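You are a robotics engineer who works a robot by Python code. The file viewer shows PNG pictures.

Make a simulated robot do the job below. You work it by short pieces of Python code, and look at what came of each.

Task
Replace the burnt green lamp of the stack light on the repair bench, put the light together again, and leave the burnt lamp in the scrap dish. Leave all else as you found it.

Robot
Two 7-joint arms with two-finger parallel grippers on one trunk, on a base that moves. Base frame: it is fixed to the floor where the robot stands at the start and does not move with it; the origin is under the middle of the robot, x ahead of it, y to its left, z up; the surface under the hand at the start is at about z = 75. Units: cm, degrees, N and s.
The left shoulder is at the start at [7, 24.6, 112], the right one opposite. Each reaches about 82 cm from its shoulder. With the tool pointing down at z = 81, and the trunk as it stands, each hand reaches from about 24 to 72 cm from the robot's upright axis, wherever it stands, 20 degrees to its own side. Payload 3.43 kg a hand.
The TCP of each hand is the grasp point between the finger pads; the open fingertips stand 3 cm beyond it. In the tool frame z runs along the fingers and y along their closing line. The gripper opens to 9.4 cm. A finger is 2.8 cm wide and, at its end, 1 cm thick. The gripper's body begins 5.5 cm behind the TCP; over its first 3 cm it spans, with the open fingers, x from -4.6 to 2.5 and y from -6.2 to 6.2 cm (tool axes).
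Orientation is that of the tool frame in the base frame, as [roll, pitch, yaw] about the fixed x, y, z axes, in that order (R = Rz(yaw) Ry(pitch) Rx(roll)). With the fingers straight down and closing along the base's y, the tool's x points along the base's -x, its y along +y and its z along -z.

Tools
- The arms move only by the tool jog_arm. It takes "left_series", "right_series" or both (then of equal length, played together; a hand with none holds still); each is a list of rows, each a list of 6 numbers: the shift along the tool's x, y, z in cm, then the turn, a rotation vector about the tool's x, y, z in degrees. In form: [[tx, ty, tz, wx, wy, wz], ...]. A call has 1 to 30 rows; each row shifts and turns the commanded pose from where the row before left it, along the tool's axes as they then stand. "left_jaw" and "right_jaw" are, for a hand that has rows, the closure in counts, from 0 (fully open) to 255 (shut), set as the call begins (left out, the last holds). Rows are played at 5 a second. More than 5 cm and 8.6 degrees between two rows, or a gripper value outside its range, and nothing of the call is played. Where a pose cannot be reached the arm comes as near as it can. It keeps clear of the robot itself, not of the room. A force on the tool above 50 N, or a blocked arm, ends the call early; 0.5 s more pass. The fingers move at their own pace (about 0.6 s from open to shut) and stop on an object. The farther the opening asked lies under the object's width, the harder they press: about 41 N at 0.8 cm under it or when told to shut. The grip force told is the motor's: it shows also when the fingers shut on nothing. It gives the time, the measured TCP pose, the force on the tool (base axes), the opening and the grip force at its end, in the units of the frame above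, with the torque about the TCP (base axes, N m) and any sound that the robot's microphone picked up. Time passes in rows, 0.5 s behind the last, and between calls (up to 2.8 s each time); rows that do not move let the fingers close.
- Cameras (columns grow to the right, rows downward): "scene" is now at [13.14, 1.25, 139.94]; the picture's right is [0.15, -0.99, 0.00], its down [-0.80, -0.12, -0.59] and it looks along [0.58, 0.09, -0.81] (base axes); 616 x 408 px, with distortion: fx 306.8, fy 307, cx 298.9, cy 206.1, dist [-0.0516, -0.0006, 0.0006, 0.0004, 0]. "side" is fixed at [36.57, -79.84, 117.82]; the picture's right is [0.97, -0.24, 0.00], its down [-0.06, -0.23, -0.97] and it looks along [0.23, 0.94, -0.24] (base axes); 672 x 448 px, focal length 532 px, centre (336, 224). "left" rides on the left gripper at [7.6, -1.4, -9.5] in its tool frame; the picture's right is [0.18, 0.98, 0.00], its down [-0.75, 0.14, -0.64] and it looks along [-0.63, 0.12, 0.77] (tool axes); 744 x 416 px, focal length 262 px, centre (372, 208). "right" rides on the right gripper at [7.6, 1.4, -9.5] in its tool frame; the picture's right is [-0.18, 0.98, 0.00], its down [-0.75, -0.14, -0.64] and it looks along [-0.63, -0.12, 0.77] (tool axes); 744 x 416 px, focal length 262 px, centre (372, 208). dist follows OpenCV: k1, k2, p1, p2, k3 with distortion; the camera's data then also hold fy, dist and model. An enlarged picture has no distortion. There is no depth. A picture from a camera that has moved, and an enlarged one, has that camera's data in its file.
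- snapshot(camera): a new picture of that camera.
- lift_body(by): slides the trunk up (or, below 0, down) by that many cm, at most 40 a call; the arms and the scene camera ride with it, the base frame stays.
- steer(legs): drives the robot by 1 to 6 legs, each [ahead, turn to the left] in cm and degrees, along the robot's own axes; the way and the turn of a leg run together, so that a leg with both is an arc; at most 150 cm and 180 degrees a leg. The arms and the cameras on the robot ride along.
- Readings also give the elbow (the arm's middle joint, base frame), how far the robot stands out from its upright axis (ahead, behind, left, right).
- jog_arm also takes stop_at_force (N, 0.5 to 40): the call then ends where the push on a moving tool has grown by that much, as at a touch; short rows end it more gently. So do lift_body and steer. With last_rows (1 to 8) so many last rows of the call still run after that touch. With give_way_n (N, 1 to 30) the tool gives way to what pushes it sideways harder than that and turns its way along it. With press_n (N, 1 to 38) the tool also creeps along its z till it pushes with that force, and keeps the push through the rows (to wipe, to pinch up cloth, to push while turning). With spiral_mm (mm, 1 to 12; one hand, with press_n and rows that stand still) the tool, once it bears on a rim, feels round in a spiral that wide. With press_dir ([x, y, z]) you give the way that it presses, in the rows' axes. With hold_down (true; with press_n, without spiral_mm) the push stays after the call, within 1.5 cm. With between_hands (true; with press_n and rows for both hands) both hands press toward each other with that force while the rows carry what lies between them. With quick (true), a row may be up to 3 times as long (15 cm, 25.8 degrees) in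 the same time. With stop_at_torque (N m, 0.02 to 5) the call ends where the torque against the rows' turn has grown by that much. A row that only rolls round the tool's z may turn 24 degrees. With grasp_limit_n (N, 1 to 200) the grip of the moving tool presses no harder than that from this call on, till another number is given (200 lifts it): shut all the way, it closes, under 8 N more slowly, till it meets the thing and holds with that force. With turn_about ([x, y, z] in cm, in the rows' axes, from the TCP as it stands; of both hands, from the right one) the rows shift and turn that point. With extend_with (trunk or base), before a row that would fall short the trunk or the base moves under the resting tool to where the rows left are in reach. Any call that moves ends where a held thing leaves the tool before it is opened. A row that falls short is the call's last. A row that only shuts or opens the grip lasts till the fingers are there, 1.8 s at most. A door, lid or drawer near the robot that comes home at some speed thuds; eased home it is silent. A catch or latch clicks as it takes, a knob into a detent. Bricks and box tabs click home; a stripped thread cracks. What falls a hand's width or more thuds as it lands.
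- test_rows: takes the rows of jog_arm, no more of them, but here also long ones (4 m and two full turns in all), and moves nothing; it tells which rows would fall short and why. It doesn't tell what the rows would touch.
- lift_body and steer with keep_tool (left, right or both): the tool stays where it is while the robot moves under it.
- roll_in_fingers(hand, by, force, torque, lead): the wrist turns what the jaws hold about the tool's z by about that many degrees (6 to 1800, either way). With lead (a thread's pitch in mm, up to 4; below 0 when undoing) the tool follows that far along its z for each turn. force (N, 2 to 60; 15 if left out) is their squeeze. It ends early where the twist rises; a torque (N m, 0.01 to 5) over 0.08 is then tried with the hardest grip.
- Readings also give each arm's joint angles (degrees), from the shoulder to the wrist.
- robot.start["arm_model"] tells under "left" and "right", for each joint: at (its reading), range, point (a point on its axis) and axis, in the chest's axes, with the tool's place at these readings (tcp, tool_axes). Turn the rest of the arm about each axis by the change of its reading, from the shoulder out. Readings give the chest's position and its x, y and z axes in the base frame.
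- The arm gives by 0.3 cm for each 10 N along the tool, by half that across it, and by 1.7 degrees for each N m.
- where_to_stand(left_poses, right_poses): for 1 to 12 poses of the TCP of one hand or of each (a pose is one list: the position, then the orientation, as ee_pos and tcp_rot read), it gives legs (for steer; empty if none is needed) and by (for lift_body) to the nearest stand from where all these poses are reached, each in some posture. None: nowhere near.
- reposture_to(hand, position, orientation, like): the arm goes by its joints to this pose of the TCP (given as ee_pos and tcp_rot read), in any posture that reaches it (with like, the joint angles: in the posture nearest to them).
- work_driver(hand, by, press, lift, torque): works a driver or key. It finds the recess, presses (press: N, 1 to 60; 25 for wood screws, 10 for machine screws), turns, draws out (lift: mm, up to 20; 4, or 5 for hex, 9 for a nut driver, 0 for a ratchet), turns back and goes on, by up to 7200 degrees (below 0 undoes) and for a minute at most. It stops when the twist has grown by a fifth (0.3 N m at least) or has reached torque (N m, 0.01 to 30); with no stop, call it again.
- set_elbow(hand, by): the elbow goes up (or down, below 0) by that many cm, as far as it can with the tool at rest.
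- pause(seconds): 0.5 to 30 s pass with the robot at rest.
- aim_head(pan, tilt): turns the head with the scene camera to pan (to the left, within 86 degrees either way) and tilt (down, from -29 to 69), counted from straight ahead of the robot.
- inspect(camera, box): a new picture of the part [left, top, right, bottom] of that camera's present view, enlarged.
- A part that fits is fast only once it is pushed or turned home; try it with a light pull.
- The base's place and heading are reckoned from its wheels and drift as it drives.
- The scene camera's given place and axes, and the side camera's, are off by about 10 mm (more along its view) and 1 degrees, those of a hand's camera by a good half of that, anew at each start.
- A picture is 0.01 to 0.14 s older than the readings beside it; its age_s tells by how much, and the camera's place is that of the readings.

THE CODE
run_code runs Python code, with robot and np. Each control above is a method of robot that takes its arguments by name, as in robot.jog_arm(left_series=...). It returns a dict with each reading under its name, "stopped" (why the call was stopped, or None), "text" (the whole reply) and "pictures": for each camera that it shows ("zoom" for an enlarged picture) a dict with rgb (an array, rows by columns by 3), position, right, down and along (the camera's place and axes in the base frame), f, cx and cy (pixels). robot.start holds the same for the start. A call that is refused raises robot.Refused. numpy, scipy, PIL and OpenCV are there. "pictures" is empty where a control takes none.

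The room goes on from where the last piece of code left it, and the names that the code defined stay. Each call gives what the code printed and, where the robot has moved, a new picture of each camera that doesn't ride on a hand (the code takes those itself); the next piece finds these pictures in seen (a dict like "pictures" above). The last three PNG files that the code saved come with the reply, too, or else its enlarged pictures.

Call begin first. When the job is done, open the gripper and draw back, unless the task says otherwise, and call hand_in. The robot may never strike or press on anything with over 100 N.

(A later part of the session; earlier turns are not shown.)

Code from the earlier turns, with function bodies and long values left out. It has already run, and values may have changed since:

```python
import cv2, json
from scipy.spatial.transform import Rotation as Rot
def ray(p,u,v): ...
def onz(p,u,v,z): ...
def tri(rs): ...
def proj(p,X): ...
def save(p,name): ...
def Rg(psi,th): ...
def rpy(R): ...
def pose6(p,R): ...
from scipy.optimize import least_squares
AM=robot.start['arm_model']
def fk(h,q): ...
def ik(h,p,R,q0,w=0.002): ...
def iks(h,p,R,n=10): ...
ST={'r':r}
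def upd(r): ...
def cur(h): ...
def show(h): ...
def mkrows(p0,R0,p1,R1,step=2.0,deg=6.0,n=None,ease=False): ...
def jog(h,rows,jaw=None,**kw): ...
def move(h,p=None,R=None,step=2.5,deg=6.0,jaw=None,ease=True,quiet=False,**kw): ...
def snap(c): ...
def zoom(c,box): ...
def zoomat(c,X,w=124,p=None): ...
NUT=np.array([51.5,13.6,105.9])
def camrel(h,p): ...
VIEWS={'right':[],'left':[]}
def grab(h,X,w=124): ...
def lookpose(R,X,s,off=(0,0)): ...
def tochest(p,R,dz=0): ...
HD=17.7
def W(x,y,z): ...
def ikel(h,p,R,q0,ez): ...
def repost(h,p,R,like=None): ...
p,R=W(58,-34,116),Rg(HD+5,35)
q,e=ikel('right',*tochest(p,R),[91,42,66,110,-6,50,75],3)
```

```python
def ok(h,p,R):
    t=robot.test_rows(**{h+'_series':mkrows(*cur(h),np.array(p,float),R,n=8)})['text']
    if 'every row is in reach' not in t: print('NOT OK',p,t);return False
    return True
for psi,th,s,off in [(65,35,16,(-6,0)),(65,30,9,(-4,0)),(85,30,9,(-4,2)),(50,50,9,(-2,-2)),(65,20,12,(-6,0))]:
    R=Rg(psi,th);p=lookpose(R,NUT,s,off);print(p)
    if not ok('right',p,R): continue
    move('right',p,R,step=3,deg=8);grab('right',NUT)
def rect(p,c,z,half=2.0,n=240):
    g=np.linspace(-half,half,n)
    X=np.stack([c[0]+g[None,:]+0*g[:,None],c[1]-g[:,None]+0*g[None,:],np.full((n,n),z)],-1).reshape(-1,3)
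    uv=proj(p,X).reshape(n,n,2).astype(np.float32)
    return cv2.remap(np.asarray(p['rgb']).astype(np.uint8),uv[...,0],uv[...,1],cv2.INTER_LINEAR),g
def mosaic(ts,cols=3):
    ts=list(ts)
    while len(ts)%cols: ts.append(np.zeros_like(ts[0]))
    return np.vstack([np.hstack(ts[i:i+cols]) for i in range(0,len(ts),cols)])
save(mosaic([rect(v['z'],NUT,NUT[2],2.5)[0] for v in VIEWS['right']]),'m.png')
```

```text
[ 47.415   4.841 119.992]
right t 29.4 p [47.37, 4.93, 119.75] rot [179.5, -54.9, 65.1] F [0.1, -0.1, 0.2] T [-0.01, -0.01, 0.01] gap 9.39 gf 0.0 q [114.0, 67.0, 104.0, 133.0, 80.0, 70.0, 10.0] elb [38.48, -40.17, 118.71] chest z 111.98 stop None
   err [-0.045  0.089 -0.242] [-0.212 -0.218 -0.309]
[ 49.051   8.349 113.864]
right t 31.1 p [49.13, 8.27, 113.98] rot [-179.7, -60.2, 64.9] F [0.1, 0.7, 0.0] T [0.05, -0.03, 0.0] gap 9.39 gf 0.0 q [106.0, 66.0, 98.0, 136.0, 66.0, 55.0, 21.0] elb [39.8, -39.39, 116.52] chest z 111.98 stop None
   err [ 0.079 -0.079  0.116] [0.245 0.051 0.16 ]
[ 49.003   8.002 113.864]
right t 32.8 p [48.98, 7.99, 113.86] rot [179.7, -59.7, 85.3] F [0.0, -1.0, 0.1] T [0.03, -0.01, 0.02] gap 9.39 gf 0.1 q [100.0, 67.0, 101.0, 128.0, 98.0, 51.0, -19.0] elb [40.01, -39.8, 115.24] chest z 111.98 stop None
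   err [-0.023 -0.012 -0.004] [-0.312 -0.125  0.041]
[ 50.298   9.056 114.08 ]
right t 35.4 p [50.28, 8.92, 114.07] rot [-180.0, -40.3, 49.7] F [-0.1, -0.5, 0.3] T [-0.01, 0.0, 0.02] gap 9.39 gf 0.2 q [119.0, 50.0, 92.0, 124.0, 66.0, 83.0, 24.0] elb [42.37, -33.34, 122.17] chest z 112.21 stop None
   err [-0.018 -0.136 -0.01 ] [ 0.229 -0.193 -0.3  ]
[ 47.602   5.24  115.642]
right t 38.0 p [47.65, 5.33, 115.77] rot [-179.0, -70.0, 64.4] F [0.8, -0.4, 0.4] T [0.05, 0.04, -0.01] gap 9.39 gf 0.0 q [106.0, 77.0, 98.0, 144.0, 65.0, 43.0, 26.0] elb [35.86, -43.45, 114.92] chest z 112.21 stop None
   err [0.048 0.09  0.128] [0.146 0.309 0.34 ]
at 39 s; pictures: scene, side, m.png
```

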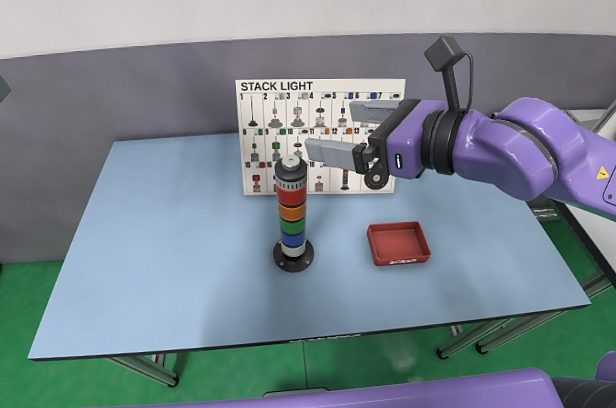

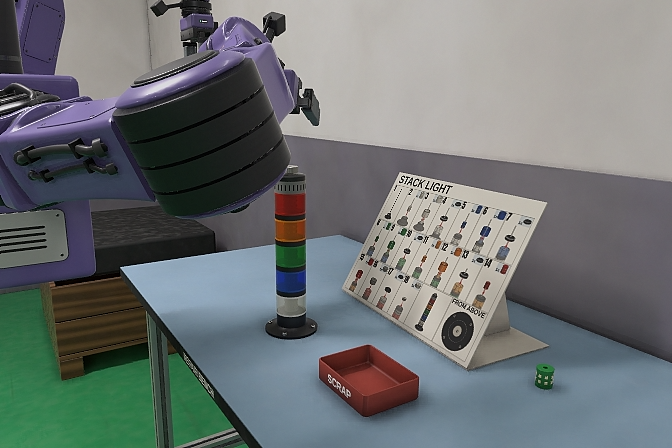

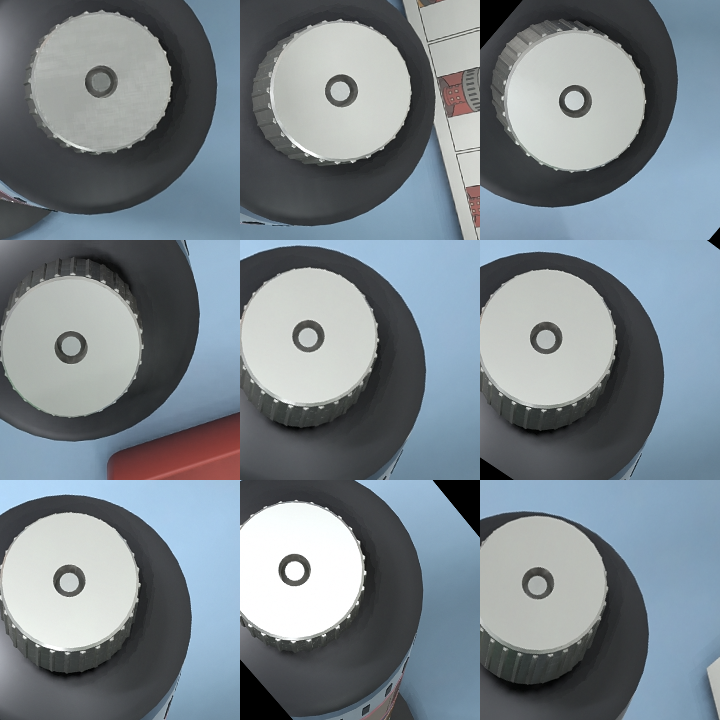

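```python
from scipy.ndimage import map_coordinates, gaussian_filter
from scipy.optimize import minimize
def findcirc(p,c,z,r0,r1,half=2.0,search=1.5,sign=1,n=320,chan=None,arc=None):
    im,g=rect(p,c,z,half,n);s=g[1]-g[0]
    G=im.astype(float).mean(2) if chan is None else im.astype(float)@np.array(chan,float)
    G=gaussian_filter(G,1.0)
    a=np.linspace(0,2*np.pi,72,endpoint=False) if arc is None else np.radians(np.linspace(*arc,60))
    ca,sa=np.cos(a),np.sin(a)
    def sc(x,y,r):
        x=np.atleast_1d(x)[:,None];y=np.atleast_1d(y)[:,None]
        def samp(rr): return map_coordinates(G,[(half-(y+rr*sa))/s,(x+rr*ca+half)/s],order=1,mode='nearest')
        d=samp(r+1.5*s)-samp(r-1.5*s)
        d=np.abs(d) if sign==0 else sign*d
        return (np.sign(d)*np.sqrt(np.abs(d))).mean(1)
    gg=np.arange(-search,search+1e-6,2*s);xx,yy=[k.ravel() for k in np.meshgrid(gg,gg)]
    best=(-1e9,)
    for r in np.arange(r0,r1+1e-6,2*s):
        v=sc(xx,yy,r);i=v.argmax()
        if v[i]>best[0]: best=(v[i],xx[i],yy[i],r)
    x0=np.array(best[1:])
    o=minimize(lambda k:-sc(*k)[0],x0,method='Nelder-Mead',options=dict(xatol=1e-3,fatol=1e-4,initial_simplex=np.vstack([x0,x0+s*np.eye(3)])))
    x,y,r=o.x
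    im=im.copy();cv2.circle(im,(int(round((x+half)/s*16)),int(round((half-y)/s*16))),int(r/s*16),(255,0,255),1,cv2.LINE_AA,4)
    return np.array([c[0]+x,c[1]+y,z]),r,-o.fun,im
def corr(p,k):
    C=np.column_stack([p['right'],p['down'],p['along']]);C=Rot.from_matrix(C).as_matrix()
    q=dict(p);q['position']=np.array(p['position'])+C@k[:3]
    C2=C@Rot.from_rotvec(np.radians(k[3:6])).as_matrix()
    q['right'],q['down'],q['along']=C2.T
    return q
def detect(h):
    for v in VIEWS[h]:
        if 'uv' in v: continue
        X,r,s,im=findcirc(v['z'],NUT,NUT[2],0.3,0.37,half=2.0,search=1.5);v['uv']=proj(v['z'],X);v['im']=im
        a=np.linspace(0,2*np.pi,8,endpoint=False)
        print(X,r,s)
def sift_tracks(h):
    sf=cv2.SIFT_create();F=[]
    for v in VIEWS[h]:
        g=cv2.cvtColor(np.asarray(v['p']['rgb']).astype(np.uint8),cv2.COLOR_RGB2GRAY);F.append(sf.detectAndCompute(g,None))
    M=[];bf=cv2.BFMatcher()
    for i in range(len(F)):
        for j in range(i+1,len(F)):
            for a,b in bf.knnMatch(F[i][1],F[j][1],k=2):
                if a.distance<0.7*b.distance:
                    u1=np.array(F[i][0][a.queryIdx].pt)+0.25;u2=np.array(F[j][0][a.trainIdx].pt)+0.25
                    if np.linalg.norm(u1-u2)<6: continue
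                    r1,r2=ray(VIEWS[h][i]['p'],*u1),ray(VIEWS[h][j]['p'],*u2)
                    X,e=tri([r1,r2]);d=(X-r1[0])@r1[1]
                    if 20<d<150 and e[0]/d<0.025: M.append((i,j,u1,u2))
    return M
def calib(h,M,wM=0.3):
    V=VIEWS[h]
    I=np.array([m[0] for m in M]);J=np.array([m[1] for m in M])
    nrm=lambda u:np.column_stack([(u[:,0]-372)/262.5,(u[:,1]-208)/262.5,np.ones(len(u))])
    U1=nrm(np.array([m[2] for m in M]));U2=nrm(np.array([m[3] for m in M]))
    def f(k):
        Z=[corr(v['z'],k) for v in V]
        e=[(proj(z,k[6:9])-v['uv'])/z['f']*np.linalg.norm(k[6:9]-z['position'])/0.03 for z,v in zip(Z,V)]
        C=np.array([np.column_stack([z['right'],z['down'],z['along']]) for z in Z]);O=np.array([z['position'] for z in Z])
        d1=np.einsum('nij,nj->ni',C[I],U1);d2=np.einsum('nij,nj->ni',C[J],U2);b=O[J]-O[I]
        n1=np.cross(b,d1);n1/=np.linalg.norm(n1,axis=1)[:,None]
        ep=(n1*d2).sum(1)/np.linalg.norm(d2,axis=1)*262.5
        return np.r_[np.concatenate(e),wM*ep,k[:3]/0.5,k[3:6]/0.6]
    s=least_squares(f,np.r_[np.zeros(6),NUT],loss='soft_l1')
    cov=np.linalg.inv(s.jac.T@s.jac)
    print('k',s.x,'sd',np.sqrt(np.diag(cov)));print('res cm',(s.fun[:2*len(V)]*0.03).reshape(-1,2).round(3).tolist(),'epi med',np.median(np.abs(s.fun[2*len(V):-6]))/wM,len(M))
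    return s.x
detect('right');MR=sift_tracks('right');kR=calib('right',MR)
```

```text
[ 51.111  14.398 105.9  ] 0.3409896587056958 8.268551684784683
[ 51.114  14.21  105.9  ] 0.34301345097977265 10.07939653885743
[ 50.986  13.988 105.9  ] 0.3437960352464995 10.053436765724927
[ 50.476  13.859 105.9  ] 0.34359616310642715 9.367300644358926
[ 50.421  14.098 105.9  ] 0.336481994389932 10.213742602898106
[ 50.374  14.062 105.9  ] 0.33802527529750126 10.005516992632787
[ 50.44   14.002 105.9  ] 0.3375071288387923 10.683334468392692
[ 50.132  14.227 105.9  ] 0.33839006654689957 11.653917053571591
[ 50.204  13.949 105.9  ] 0.3354392232265809 9.321888849453943
k [  0.127  -0.398  -0.086   0.023  -0.136   0.373  50.636  14.374 106.007] sd [0.054 0.046 0.095 0.053 0.075 0.07  0.032 0.035 0.045]
res cm [[-0.136, -0.07], [0.131, 0.043], [-0.055, -0.017], [0.029, -0.008], [-0.074, 0.062], [-0.04, 0.008], [0.003, -0.008], [0.106, -0.057], [0.071, -0.135]] epi med 0.48357795108598384 2962
at 39 s; pictures: none, as the robot has not moved
```

```python
def fitblend(h,M,wp,wr):
    V0=VIEWS[h];rel=[]
    for v in V0:
        tp,tR=v['tcp'];p=v['z'];C=Rot.from_matrix(np.column_stack([p['right'],p['down'],p['along']])).as_matrix()
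        rel.append((tR.T@(np.array(p['position'])-tp),tR.T@C))
    t=np.mean([a for a,b in rel],0);Rm=Rot.from_matrix(np.array([b for a,b in rel])).mean().as_matrix()
    V=[]
    for v in V0:
        tp,tR=v['tcp'];z=dict(v['z']);C=Rot.from_matrix(np.column_stack([z['right'],z['down'],z['along']])).as_matrix()
        z['position']=(1-wp)*np.array(z['position'])+wp*(tp+tR@t)
        C2=C@Rot.from_rotvec(wr*Rot.from_matrix(C.T@tR@Rm).as_rotvec()).as_matrix();z['right'],z['down'],z['along']=C2.T
        V.append(dict(z=z,uv=v['uv']))
    VIEWS['tmp']=V;print(wp,wr,t,np.std([a for a,b in rel],0));return calib('tmp',M)
for wp,wr in [(1,1),(0.5,0.5),(1,0),(0,1)]: fitblend('right',MR,wp,wr)
print([v['z']['age_s'] for v in VIEWS['right']])
```

```text
1 1 [ 7.623  1.402 -9.499] [0.094 0.055 0.027]
k [  0.038  -0.416   0.255   0.041   0.029   0.114  50.56   14.289 105.994] sd [0.049 0.041 0.09  0.05  0.072 0.069 0.033 0.032 0.082]
res cm [[0.004, -0.062], [0.04, 0.008], [-0.067, -0.149], [0.042, 0.048], [0.028, -0.084], [0.03, 0.099], [-0.032, 0.045], [-0.049, -0.057], [0.059, -0.048]] epi med 0.4994309761852911 2962
0.5 0.5 [ 7.623  1.402 -9.499] [0.094 0.055 0.027]
k [  0.076  -0.417   0.098   0.029  -0.052   0.249  50.598  14.348 105.996] sd [0.049 0.039 0.087 0.049 0.071 0.069 0.03  0.026 0.045]
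res cm [[-0.042, -0.066], [0.108, 0.03], [-0.042, -0.091], [0.04, 0.007], [-0.026, -0.016], [-0.007, 0.05], [-0.011, 0.013], [0.021, -0.061], [0.063, -0.093]] epi med 0.39246087881444147 2962
1 0 [ 7.623  1.402 -9.499] [0.094 0.055 0.027]
k [  0.059  -0.359   0.028   0.074  -0.058   0.273  50.571  14.322 105.987] sd [0.042 0.036 0.078 0.046 0.066 0.068 0.025 0.023 0.051]
res cm [[-0.01, -0.034], [0.081, 0.02], [-0.074, -0.109], [0.06, 0.021], [-0.022, -0.004], [-0.0, 0.066], [0.0, 0.016], [0.002, -0.1], [0.049, -0.133]] epi med 0.3978307828878561 2962
0 1 [ 7.623  1.402 -9.499] [0.094 0.055 0.027]
k [  0.112  -0.456   0.18    0.002  -0.059   0.212  50.637  14.352 106.009] sd [0.053 0.041 0.092 0.051 0.073 0.068 0.032 0.029 0.044]
res cm [[-0.11, -0.098], [0.099, 0.038], [-0.033, -0.063], [0.02, 0.001], [-0.02, -0.031], [-0.007, 0.03], [-0.02, 0.011], [0.048, -0.031], [0.084, -0.058]] epi med 0.4348542400357941 2962
[0.033, 0.018, 0.024, 0.03, 0.017, 0.044, 0.02, 0.027, 0.033]
at 39 s; pictures: none, as the robot has not moved
```

```python
KK={'right':np.array([0.076,-0.417,0.098,0.029,-0.052,0.249])}
AX=np.array([50.60,14.34]);NUT=np.array([*AX,106.0])
move('right',W(56,-28,132),Rg(HD+20,45),step=4,deg=8)
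r=upd(robot.set_elbow(hand='right',by=14));show('right')
p,R=W(54,34,120),Rg(HD-15,35)
q,e=ikel('left',*tochest(p,R),[91,42,66,110,-6,50,75],6);print(q,e)
repost('left',p,R,q)
```

```text
right t 41.2 p [66.68, -8.16, 132.06] rot [-179.8, -44.9, 37.5] F [-0.2, -0.2, 0.0] T [0.03, -0.03, 0.02] gap 9.39 gf 0.0 q [130.0, 55.0, 94.0, 85.0, 69.0, 101.0, -16.0] elb [39.34, -36.24, 124.39] chest z 112.2 stop None
   err [ 0.018 -0.071  0.06 ] [ 0.051  0.166 -0.059]
right t 43.1 p [66.69, -8.15, 132.08] rot [-179.8, -45.0, 37.6] F [0.1, -0.5, -0.7] T [-0.02, 0.03, 0.0] gap 9.39 gf 0.0 q [169.0, 42.0, 35.0, 85.0, 116.0, 73.0, -17.0] elb [30.65, -34.91, 133.72] chest z 111.92 stop None
[156.348  79.969  51.624 113.069  74.099  68.853   1.067] 3.1942353516783903e-12
left t 47.0 p [45.84, 50.27, 119.99] rot [180.0, -55.1, 2.9] F [-0.7, -0.4, -0.5] T [0.05, -0.02, 0.01] gap 9.4 gf 0.1 q [159.0, 79.0, 48.0, 113.0, 75.0, 68.0, 2.0] elb [-0.16, 55.41, 118.27] chest z 111.88 stop None
at 47 s; pictures: scene, side
```

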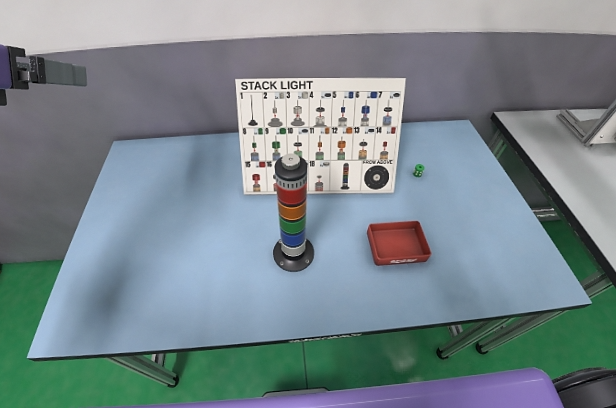

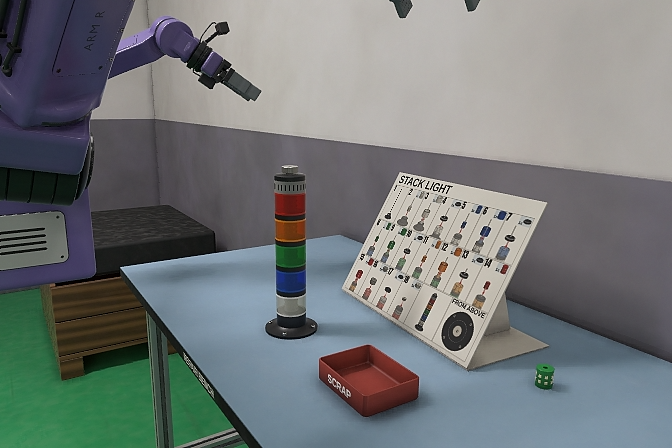

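```python
for psi,th,s,off in [(-25,35,16,(-6,0)),(-12,30,9,(-4,0)),(-45,30,9,(-4,-2)),(-65,40,9,(-3,0)),(-20,50,9,(-2,2)),(0,70,9,(-2,0)),(-20,90,10,(-2,0)),(-70,90,9,(-1,0)),(-120,90,9,(0,0)),(-170,90,9,(0,0)),(-100,90,7,(0,0))]:
    R=Rg(psi,th);p=lookpose(R,NUT,s,off)
    if not ok('left',p,R): continue
    move('left',p,R,step=3,deg=8,quiet=True);grab('left',NUT);print(psi,th,np.round(ST['r']['left_joint angles']),ST['r']['left_elbow'],cur('left')[0]-p)
detect('left')
save(mosaic([cv2.resize(v['im'],(240,240)) for v in VIEWS['left']],4),'m.png')
ML=sift_tracks('left');kL=fitblend('left',ML,0.5,0.5)
```

```text
-25 35 [148.  56.  73. 133.  85.  56.  29.] [7.11, 51.47, 127.31] [-0.061  0.115  0.038]
-12 30 [146.  40.  67. 137.  51.  58.  71.] [12.78, 47.35, 130.9] [-0.012 -0.065  0.016]
-45 30 [133.  57.  68. 131.  98.  32.   4.] [10.6, 53.27, 123.55] [ 0.081  0.037 -0.114]
-65 40 [121.  49.  79. 109. 121.  58. -47.] [15.64, 51.8, 122.18] [-0.111 -0.091  0.087]
-20 50 [148.  37.  62. 120.  94.  56.  27.] [13.05, 46.14, 132.18] [ 0.152  0.056 -0.15 ]
0 70 [147.  15.  64.  96. 105.  82.  26.] [18.49, 36.85, 135.1] [-0.041 -0.05   0.179]
-20 90 [138.   2.  61.  68. 109. 109. -19.] [24.18, 31.62, 132.47] [-0.029  0.194 -0.08 ]
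-70 90 [137.   5.  65.  73. 105. 108. -65.] [23.86, 33.36, 132.31] [-0.012 -0.02   0.08 ]
-120 90 [ 135.    8.   68.   75.  101.  110. -114.] [24.08, 34.75, 131.59] [-0.03  0.02 -0.2 ]
-170 90 [ 134.    8.   69.   75.   99.  111. -164.] [23.99, 34.99, 131.42] [-0.15 -0.12  0.13]
-100 90 [134.   8.  66.  78. 103. 106. -92.] [24.12, 34.92, 131.51] [0.06 0.02 0.03]
[ 50.408  14.138 106.   ] 0.32890354172319247 8.545357747096316
[ 50.453  14.144 106.   ] 0.3283204900873814 8.676056558767957
[ 50.403  14.27  106.   ] 0.3278205761410593 9.158669909683018
[ 50.45   14.336 106.   ] 0.3298530026037723 9.903677994622285
[ 50.475  14.101 106.   ] 0.3296871227896036 10.885210780637594
[ 50.524  14.157 106.   ] 0.33176889272605004 9.441577436303469
[ 50.331  14.317 106.   ] 0.3297031910059022 11.316026776617031
[ 50.34   14.541 106.   ] 0.33353982065115484 11.037107918527967
[ 50.73   14.635 106.   ] 0.33338398021690646 7.238557478526927
[ 50.878  14.463 106.   ] 0.3328625423615076 7.945654307450383
[ 50.458  14.413 106.   ] 0.3298754772420267 6.418650794323824
0.5 0.5 [ 7.618 -1.423 -9.442] [0.072 0.091 0.082]
k [  0.055  -0.125  -0.071   0.069  -0.541   0.051  50.622  14.334 106.071] sd [0.037 0.037 0.114 0.045 0.058 0.06  0.019 0.02  0.037]
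res cm [[0.003, -0.015], [-0.005, -0.008], [0.008, -0.041], [-0.016, 0.002], [-0.02, 0.046], [-0.04, 0.03], [0.068, -0.008], [0.025, -0.086], [0.018, -0.062], [0.042, 0.012], [-0.07, 0.047]] epi med 0.31491182564109277 3126
at 76 s; pictures: scene, side, m.png
```

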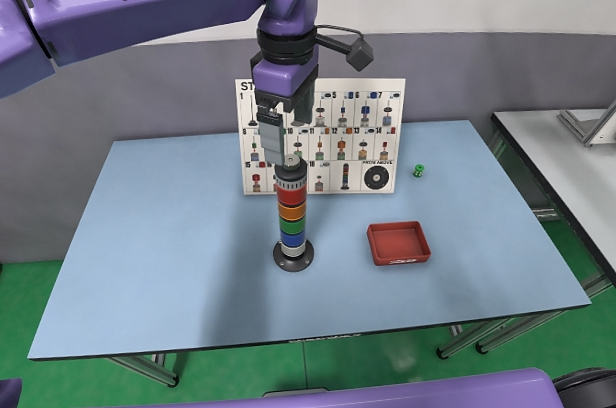

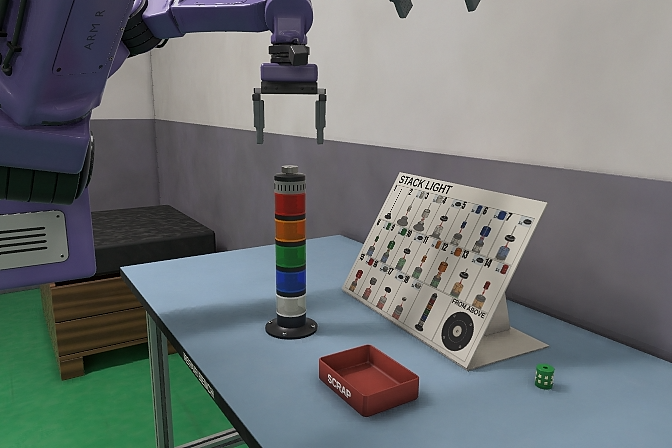

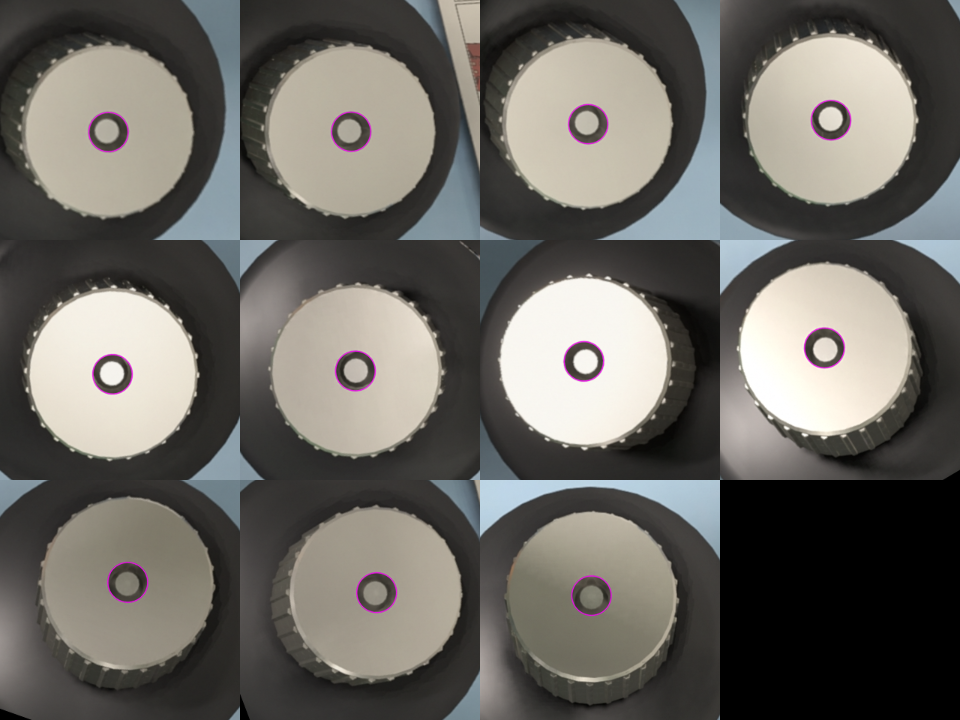

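```python
KK['left']=kL[:6].copy()
AX=np.array([50.61,14.335]);NUT=np.array([*AX,106.04])
KK['side']=np.zeros(6)
def vrect(p,c,z0,z1,half=4.0,ppc=40,grid=True):
    o=np.array(p['position']);d=np.array([c[0]-o[0],c[1]-o[1],0]);d/=np.linalg.norm(d);e=np.array([d[1],-d[0],0])
    a=(np.arange(int(2*half*ppc))+0.5)/ppc-half;z=z1-(np.arange(int((z1-z0)*ppc))+0.5)/ppc
    X=np.array([c[0],c[1],0])+a[None,:,None]*e+z[:,None,None]*np.array([0,0,1.])
    uv=proj(p,X.reshape(-1,3)).reshape(len(z),len(a),2).astype(np.float32)
    im=cv2.remap(np.asarray(p['rgb']).astype(np.uint8),uv[...,0],uv[...,1],cv2.INTER_CUBIC)
    if grid:
        for zz in range(int(np.ceil(z0)),int(z1)+1):
            y=int((z1-zz)*ppc);cv2.line(im,(0,y),(14,y),(255,255,0),1);cv2.line(im,(im.shape[1]-14,y),(im.shape[1],y),(255,255,0),1);cv2.putText(im,str(zz),(16,y+4),0,0.38,(255,255,0),1,cv2.LINE_AA)
        for aa in range(-int(half),int(half)+1):
            x=int((aa+half)*ppc);cv2.line(im,(x,0),(x,18 if aa==0 else 8),(255,255,0),1);cv2.line(im,(x,im.shape[0]-(18 if aa==0 else 8)),(x,im.shape[0]),(255,255,0),1)
    return im
def bright(im,g=0.7): return (255*(np.asarray(im)/255.)**g).astype(np.uint8)
ps=snap('side')
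SZ=[zoomat('side',[*AX,z],112,ps) for z in (103,93,80)]
save(np.hstack([bright(vrect(p,AX,z-6.5,z+6.5,5,40)) for p,z in zip(SZ,(103,93,80))]),'m.png')
```

```text
at 76 s; pictures: m.png
```

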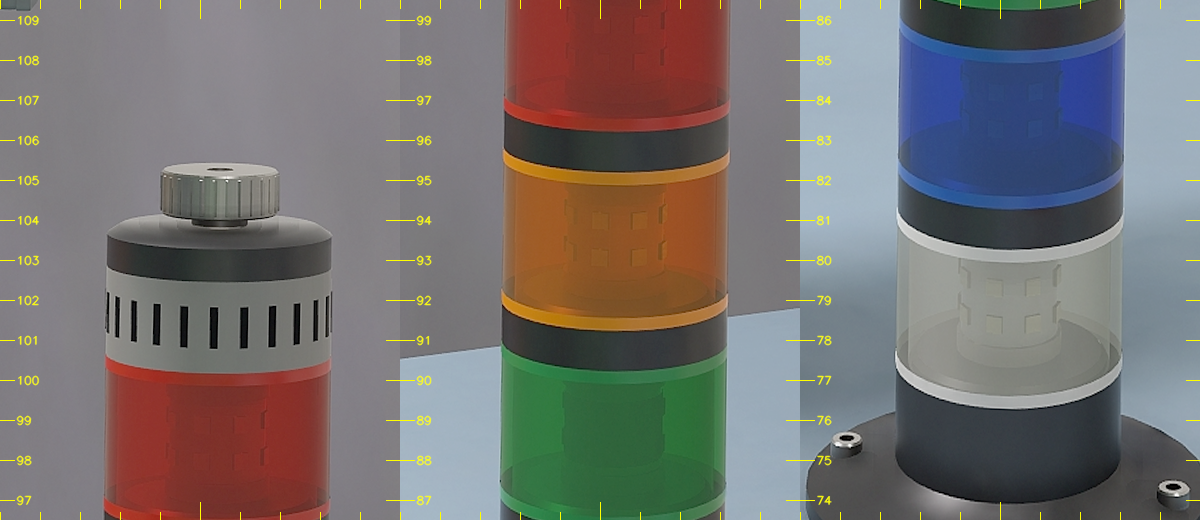

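```python
o=np.array(ps['position']);d=np.array([*(AX-o[:2]),0]);d/=np.linalg.norm(d);ES=np.array([d[1],-d[0],0]);print('side lateral dir',ES)
obs=[(np.array([*AX,106.04]),proj(ps,np.array([*AX,105.3])+0.5*ES)),(np.array([*AX,78.35]),proj(ps,np.array([*AX,77.6])+0.23*ES))]
KK['side']=least_squares(lambda k:np.r_[np.concatenate([(proj(corr(ps,k),X)-uv)*20 for X,uv in obs]),k[:3],k[3:]],np.zeros(6)).x;print(KK['side'])
def sideview(c,z,hz=5,half=5,ppc=44,w=112):
    p=zoom_c('side',[c[0],c[1],z],w);return bright(vrect(p,c,z-hz,z+hz,half,ppc))
def zoom_c(cam,X,w=124):
    p=corr(snap(cam),KK.get(cam,np.zeros(6)));return corr(zoomat(cam,X,w,p),KK.get(cam,np.zeros(6)))
def jawfor(gap): return int(round(255*(1-gap/9.4)))
RN=Rg(-100,90)
move('left',[*AX,110],RN,step=1.5,jaw=jawfor(4.6))
move('left',[*AX,108.05],RN,step=0.7,stop_at_force=6)
save(sideview(AX,106),'s.png');save(snap('left'),'l.png')
```

```text
side lateral dir [ 0.989 -0.147  0.   ]
[-0.145 -0.235 -0.29   0.326 -0.14  -0.581]
left t 77.6 p [50.64, 14.32, 110.0] rot [179.9, 0.1, -100.3] F [-0.6, -0.1, -1.3] T [0.04, 0.0, -0.01] gap 4.62 gf 0.0 q [132.0, 9.0, 66.0, 81.0, 102.0, 101.0, -88.0] elb [25.06, 35.57, 130.26] chest z 112.02 stop None
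   err [ 0.03  -0.015  0.   ] [ 0.116  0.081 -0.3  ]
left t 79.1 p [50.7, 14.3, 108.05] rot [-179.9, -0.5, -100.1] F [0.2, -0.6, -0.5] T [-0.01, -0.04, 0.0] gap 4.62 gf 0.0 q [130.0, 10.0, 66.0, 83.0, 102.0, 98.0, -86.0] elb [25.29, 35.96, 129.62] chest z 112.02 stop None
   err [ 0.09  -0.035  0.   ] [-0.51  -0.011 -0.1  ]
at 79 s; pictures: scene, side, s.png, l.png
```

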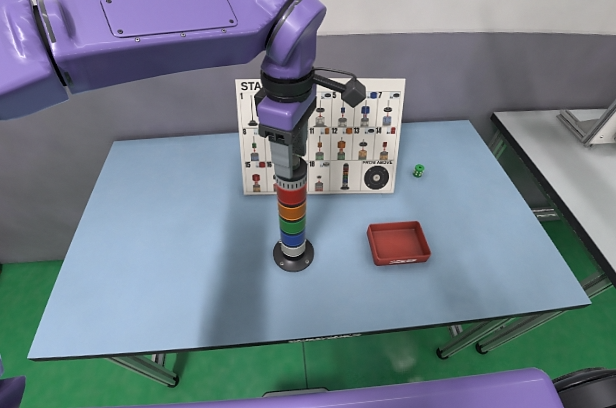

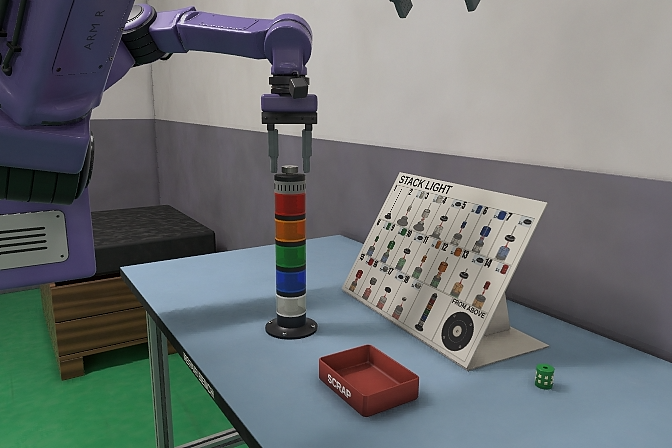

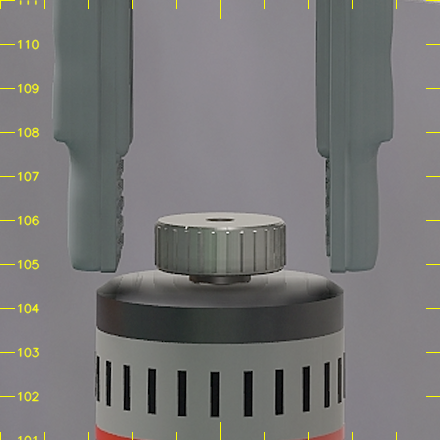

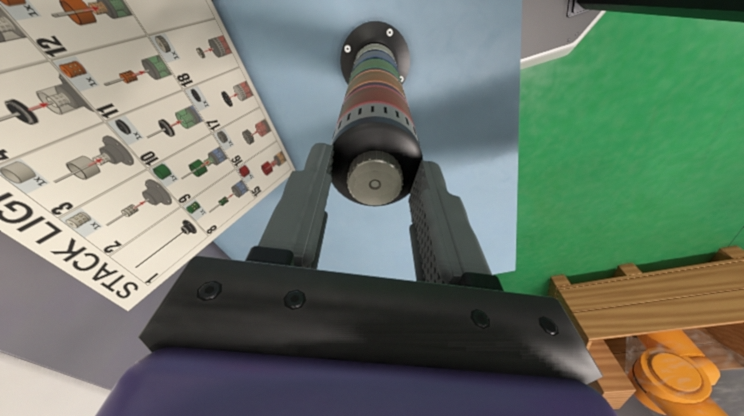

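```python
MOUNT={}
for h in ('left','right'):
    rel=[]
    for v in VIEWS[h]:
        tp,tR=v['tcp'];p=v['z'];C=Rot.from_matrix(np.column_stack([p['right'],p['down'],p['along']])).as_matrix()
        rel.append((tR.T@(np.array(p['position'])-tp),tR.T@C))
    MOUNT[h]=(np.mean([a for a,b in rel],0),Rot.from_matrix(np.array([b for a,b in rel])).mean().as_matrix())
def est(h,p=None):
    p=p or snap(h);t,Rm=MOUNT[h];C=Rot.from_matrix(np.column_stack([p['right'],p['down'],p['along']])).as_matrix()
    R2=C@Rm.T;p2=np.array(p['position'])-R2@t;p1,R1=cur(h)
    return (p1+p2)/2,Rot.from_matrix(np.array([R1,R2])).mean().as_matrix()
def camat(h,p,pose):
    t,Rm=MOUNT[h];q=dict(p);q['position']=pose[0]+pose[1]@t;q['right'],q['down'],q['along']=(pose[1]@Rm).T
    return corr(q,KK[h])
def hzoom(h,X,w=124):
    p=snap(h);pose=est(h,p);z=zoomat(h,X,w,camat(h,p,pose));return camat(h,z,pose),pose
def hcirc(h,X,r0,r1,half=2.0,search=0.6,w=124,**kw):
    z,pose=hzoom(h,X,w);c,r,s,im=findcirc(z,X,X[2],r0,r1,half=half,search=search,**kw)
    return dict(c=c,r=r,s=s,im=im,pose=pose,tool=pose[1].T@(c-pose[0]),z=z)
def nudge(h,d,rv=None,n=2,jaw=None,hold=1,**kw):
    p0,R0=cur(h);R1=R0 if rv is None else Rot.from_rotvec(np.radians(rv)).as_matrix()@R0
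    return jog(h,mkrows(p0,R0,p0+np.array(d,float),R1,n=n)+[[0]*6]*hold,jaw,**kw)
m=hcirc('left',NUT,0.3,0.37);print(m['c'],m['r'],m['s'],m['tool'],m['pose'][0],rpy(m['pose'][1]))
rv=np.degrees(Rot.from_matrix(RN@m['pose'][1].T).as_rotvec());d=m['c']-m['pose'][0];print(rv,d)
nudge('left',[d[0],d[1],0],rv)
m=hcirc('left',NUT,0.3,0.37);print(m['c'],m['r'],m['s'],m['tool'],m['pose'][0],rpy(m['pose'][1]))
r=upd(robot.roll_in_fingers(hand='left',by=-360,lead=-1.0,force=20,torque=1.0));show('left')
save(sideview(AX,106),'s.png')
```

```text
[ 50.657  14.317 106.04 ] 0.3308768825335021 5.54455529326356 [-0.017  0.091  1.979] [ 50.741  14.3   108.019] [-179.88113210929637, -0.4223708675989008, -100.11898645251648]
[0.437 0.043 0.119] [-0.085  0.017 -1.979]
[ 50.694  14.305 106.04 ] 0.32887003254044955 5.437255759790822 [ 0.027 -0.011  1.962] [ 50.691  14.329 108.002] [179.8952647827774, 0.10226308010138979, -99.65050562085416]
left t 102.6 p [50.66, 14.38, 108.12] rot [-179.9, -0.6, 77.8] F [0.1, -1.5, -0.7] T [0.02, 0.01, 0.03] gap 4.39 gf 0.1 q [133.0, 8.0, 62.0, 83.0, 106.0, 96.0, 91.0] elb [24.77, 35.14, 130.64] chest z 112.02 stop None
at 103 s; pictures: scene, side, s.png
```

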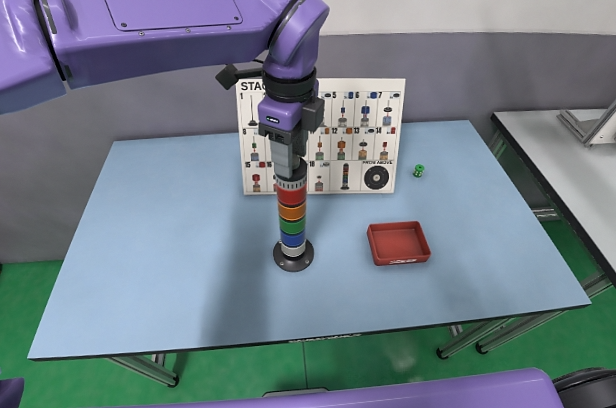

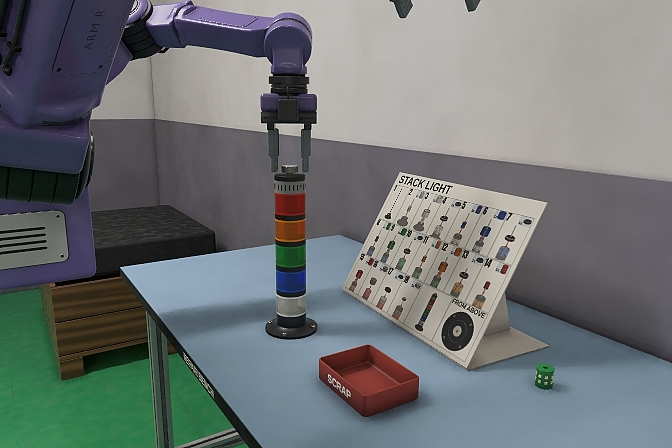

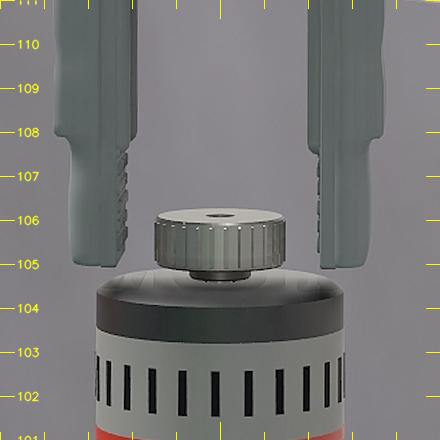

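```python
print({k:v for k,v in r.items() if k not in ('text','pictures') and not k.startswith(('left','right'))})
r=upd(robot.roll_in_fingers(hand='left',by=-1440,lead=-1.0,force=15,torque=1.0));show('left')
print({k:v for k,v in r.items() if k not in ('text','pictures') and not k.startswith(('left','right'))})
save(sideview(AX,106),'s.png')
```

```text
{'stopped': None, 't': 102.6, 'trunk travel left (down, up)': [-70.0, 14.0], 'robot x, y, heading': [4.79, 1.59, 17.7], 'stands out': [60.8, 27.2, 33.2, 50.5], 'chest position': [4.86, 1.6, 112.02], 'chest axes': [[0.9526, 0.3044, -0.0002], [-0.3044, 0.9526, 0.0002], [0.0002, -0.0001, 1.0]], 'head pan, tilt': [-5.1, 52.0], 'fingers rolled': -360.0, 'strokes': 3}
left t 173.3 p [50.71, 14.45, 108.49] rot [179.8, -1.2, 138.2] F [-0.1, 0.2, 0.5] T [0.03, -0.01, -0.03] gap 4.42 gf 0.1 q [123.0, 11.0, 75.0, 82.0, 88.0, 108.0, 152.0] elb [26.84, 37.41, 126.86] chest z 112.02 stop None
{'stopped': None, 't': 173.3, 'trunk travel left (down, up)': [-70.0, 14.0], 'robot x, y, heading': [4.79, 1.59, 17.7], 'stands out': [60.8, 27.2, 34.4, 50.5], 'chest position': [4.86, 1.6, 112.02], 'chest axes': [[0.9526, 0.3044, -0.0002], [-0.3044, 0.9526, 0.0001], [0.0002, -0.0001, 1.0]], 'head pan, tilt': [-5.1, 52.0], 'fingers rolled': -960.0, 'strokes': 6}
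at 173 s; pictures: scene, side, s.png
```

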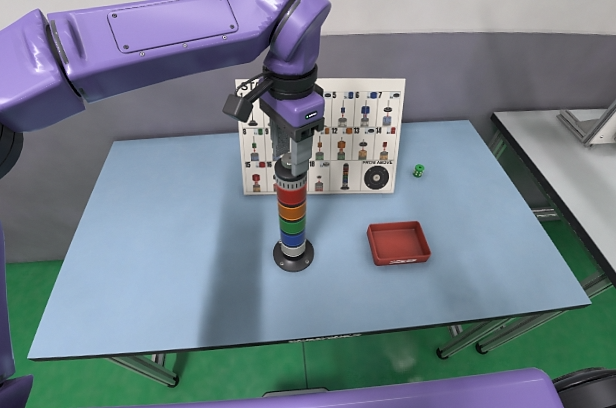

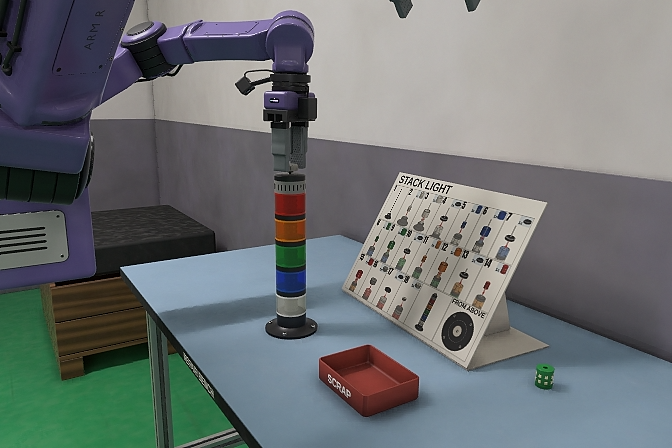

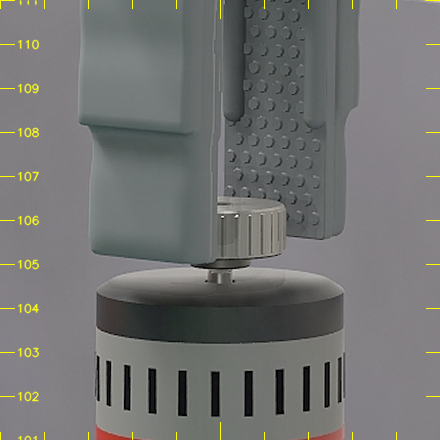

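```python
def info(r): return {k:v for k,v in r.items() if k not in ('text','pictures','chest axes','chest position','stands out','robot x, y, heading','head pan, tilt','trunk travel left (down, up)') and not k.startswith(('left','right'))}
def trim(h,p,R,it=2,tol=0.06,rtol=0.3):
    for i in range(it):
        e=est(h);d=np.array(p)-e[0];rv=np.degrees(Rot.from_matrix(R@e[1].T).as_rotvec())
        if np.linalg.norm(d)<tol and np.linalg.norm(rv)<rtol: break
        nudge(h,0.8*d,0.8*rv)
    e=est(h);return e[0]-p,np.degrees(Rot.from_matrix(e[1]@R.T).as_rotvec())
def undo_more(by):
    p,R=cur('left');yaw=rpy(R)[2]
    print(trim('left',np.array([AX[0]+0.02,AX[1],p[2]]),Rg(yaw,90)))
    r=upd(robot.roll_in_fingers(hand='left',by=by,lead=-1.0,force=15,torque=1.0));show('left');print(info(r));return r
r=undo_more(-960)
save(sideview(AX,106),'s.png')
```

```text
(array([ 0.053, -0.1  ,  0.146]), array([ 0.277, -0.063, -0.083]))
left t 191.6 p [50.67, 14.27, 109.21] rot [179.7, -0.2, 138.2] F [-0.7, -0.5, 0.4] T [0.03, 0.0, 0.0] gap 2.81 gf 12.5 q [122.0, 12.0, 77.0, 82.0, 86.0, 109.0, 152.0] elb [26.56, 37.72, 126.55] chest z 112.02 stop it has come off its thread and is still held
{'stopped': 'it has come off its thread and is still held', 't': 191.6, 'fingers rolled': -180.0, 'strokes': 2}
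at 192 s; pictures: scene, side, s.png
```

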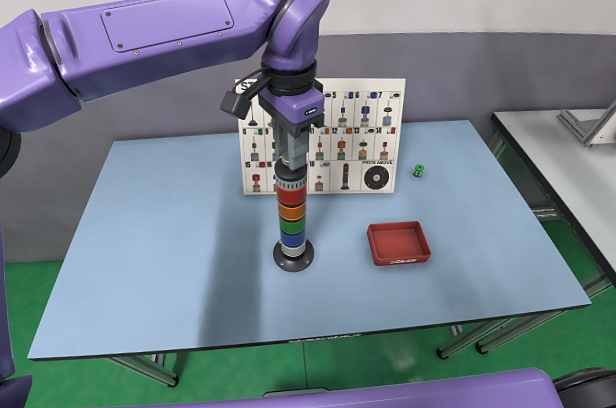

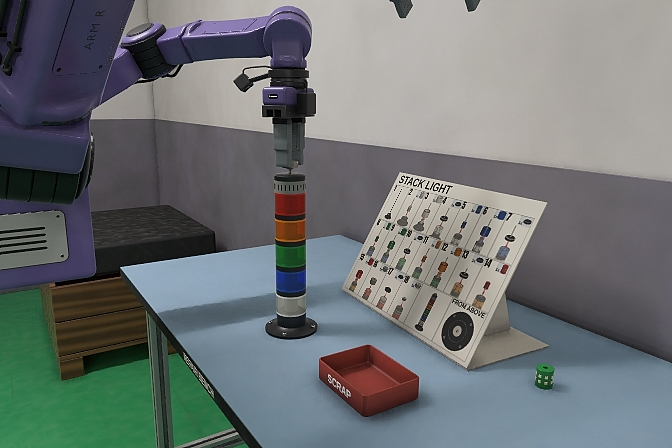

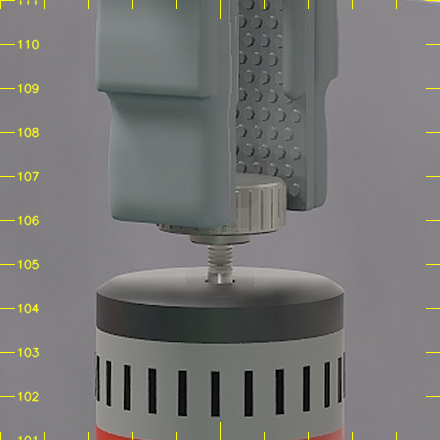

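```python
p,R=cur('left')
move('left',p+[0,0,4],R,step=0.8,stop_at_force=8)
move('left',None,Rg(80,90),deg=8)
p,R=cur('left')
s1=sideview(AX,107)
m=hcirc('left',np.array([p[0],p[1],p[2]-2.3]),0.3,0.37);print(m['c'],m['r'],m['s'],m['tool'])
save(np.hstack([s1,cv2.resize(m['im'],(440,440))]),'s.png')
PN=W(60,20,90)
if ok('left',W(58,20,112),Rg(40,90)): move('left',W(58,20,112),Rg(40,90),step=3)
if ok('left',PN,Rg(40,90)): move('left',PN,Rg(40,90),step=3)
save(snap('left'),'l.png')
```

```text
left t 193.9 p [50.68, 14.26, 113.09] rot [179.7, -0.2, 138.2] F [-0.2, 0.0, 0.6] T [-0.03, -0.01, -0.01] gap 2.76 gf 38.9 q [126.0, 10.0, 78.0, 78.0, 87.0, 114.0, 147.0] elb [25.87, 36.85, 128.65] chest z 112.02 stop None
   err [ 0.01 -0.01 -0.12] [0. 0. 0.]
left t 196.7 p [50.67, 14.29, 113.1] rot [179.9, -0.2, 80.1] F [-0.3, -0.1, -0.1] T [-0.01, -0.02, 0.0] gap 2.76 gf 38.7 q [126.0, 11.0, 77.0, 78.0, 88.0, 114.0, 89.0] elb [26.03, 36.89, 128.44] chest z 112.02 stop None
   err [-0.01  0.03  0.01] [ 0.18  -0.133  0.1  ]
[ 50.635  14.236 110.8  ] 0.33399895008399055 2.8240090294145563 [-0.074  0.016  2.258]
left t 199.8 p [54.08, 38.36, 111.89] rot [-179.9, 0.3, 40.1] F [0.1, -0.1, 0.2] T [-0.01, -0.04, 0.0] gap 2.76 gf 39.3 q [127.0, 29.0, 63.0, 69.0, 83.0, 116.0, 17.0] elb [21.3, 44.81, 126.87] chest z 112.02 stop None
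   err [ 0.106  0.113 -0.11 ] [-0.116  0.294  0.1  ]
left t 202.3 p [55.79, 38.71, 89.9] rot [-179.9, 0.0, 39.6] F [-0.5, 0.1, -0.8] T [-0.01, 0.03, 0.01] gap 2.76 gf 39.6 q [104.0, 32.0, 63.0, 75.0, 80.0, 89.0, 34.0] elb [24.19, 47.3, 117.07] chest z 112.02 stop None
   err [-0.089 -0.145 -0.1  ] [ 0.077  0.064 -0.4  ]
at 202 s; pictures: scene, side, s.png, l.png
```

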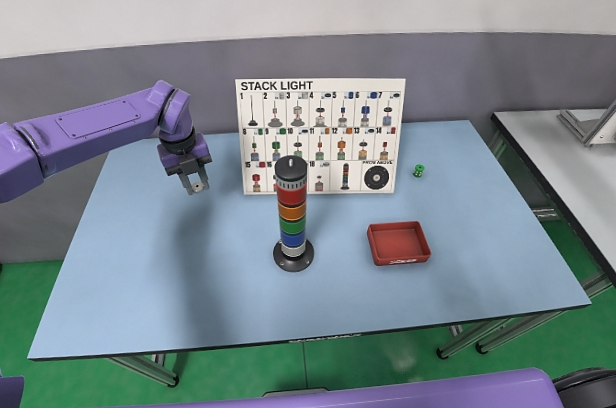

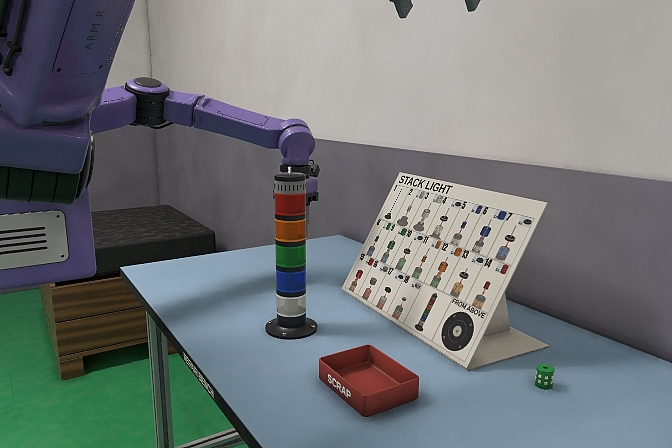

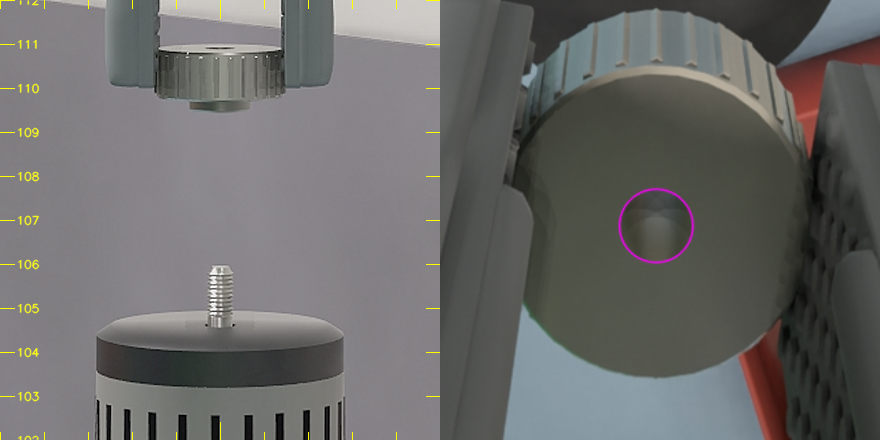

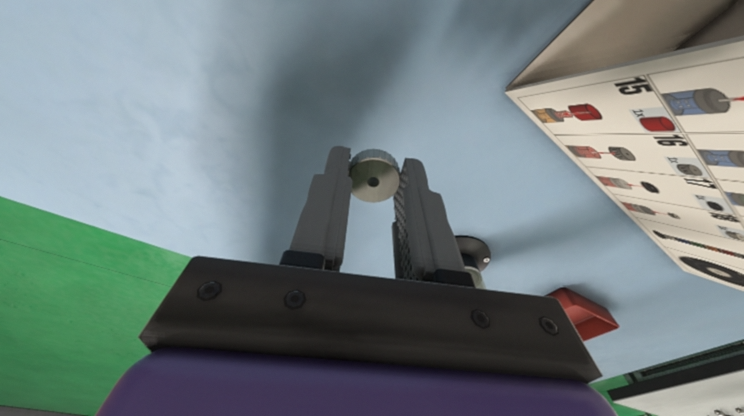

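```python
RP=Rg(40,90)
move('left',[PN[0],PN[1],80.2],RP,step=2)
print(trim('left',np.array([PN[0],PN[1],80.0]),RP))
def touch(h,dz,f=3,per=0.15):
    p,R=cur(h);n=int(np.ceil(abs(dz)/per))
    r=jog(h,mkrows(p,R,p+[0,0,dz],R,n=n),stop_at_force=f);show(h);return r
r=touch('left',-2.2)
r=upd(robot.pause(seconds=1));show('left');print(est('left')[0])
save(snap('left'),'l.png')
```

```text
left t 204.2 p [56.14, 38.87, 80.22] rot [179.8, -0.4, 40.2] F [-0.5, -0.1, -1.2] T [0.02, 0.0, 0.0] gap 2.76 gf 39.5 q [92.0, 29.0, 63.0, 70.0, 79.0, 78.0, 38.0] elb [25.61, 46.59, 112.02] chest z 112.02 stop None
   err [0.261 0.015 0.02 ] [ 0.105 -0.435  0.199]
(array([ 0.017, -0.   , -0.038]), array([0.024, 0.006, 0.225]))
left t 208.0 p [55.86, 38.89, 78.56] rot [-180.0, 0.0, 40.2] F [0.5, -0.4, 0.9] T [0.0, 0.0, 0.01] gap 2.76 gf 38.7 q [91.0, 28.0, 63.0, 68.0, 80.0, 77.0, 38.0] elb [25.72, 46.21, 110.96] chest z 112.01 stop stopped in row 13 (left hand): the force on the tool changed by as much as was asked; the commanded pose now lies on the row's line, as far along as the tool got
left t 209.0 p [55.86, 38.89, 78.56] rot [-180.0, 0.0, 40.2] F [-0.4, -0.4, 0.0] T [0.01, 0.03, 0.02] gap 2.76 gf 39.3 q [91.0, 28.0, 63.0, 68.0, 80.0, 77.0, 38.0] elb [25.72, 46.21, 110.96] chest z 112.02 stop None
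[55.837 38.822 78.625]
at 209 s; pictures: scene, side, l.png
```

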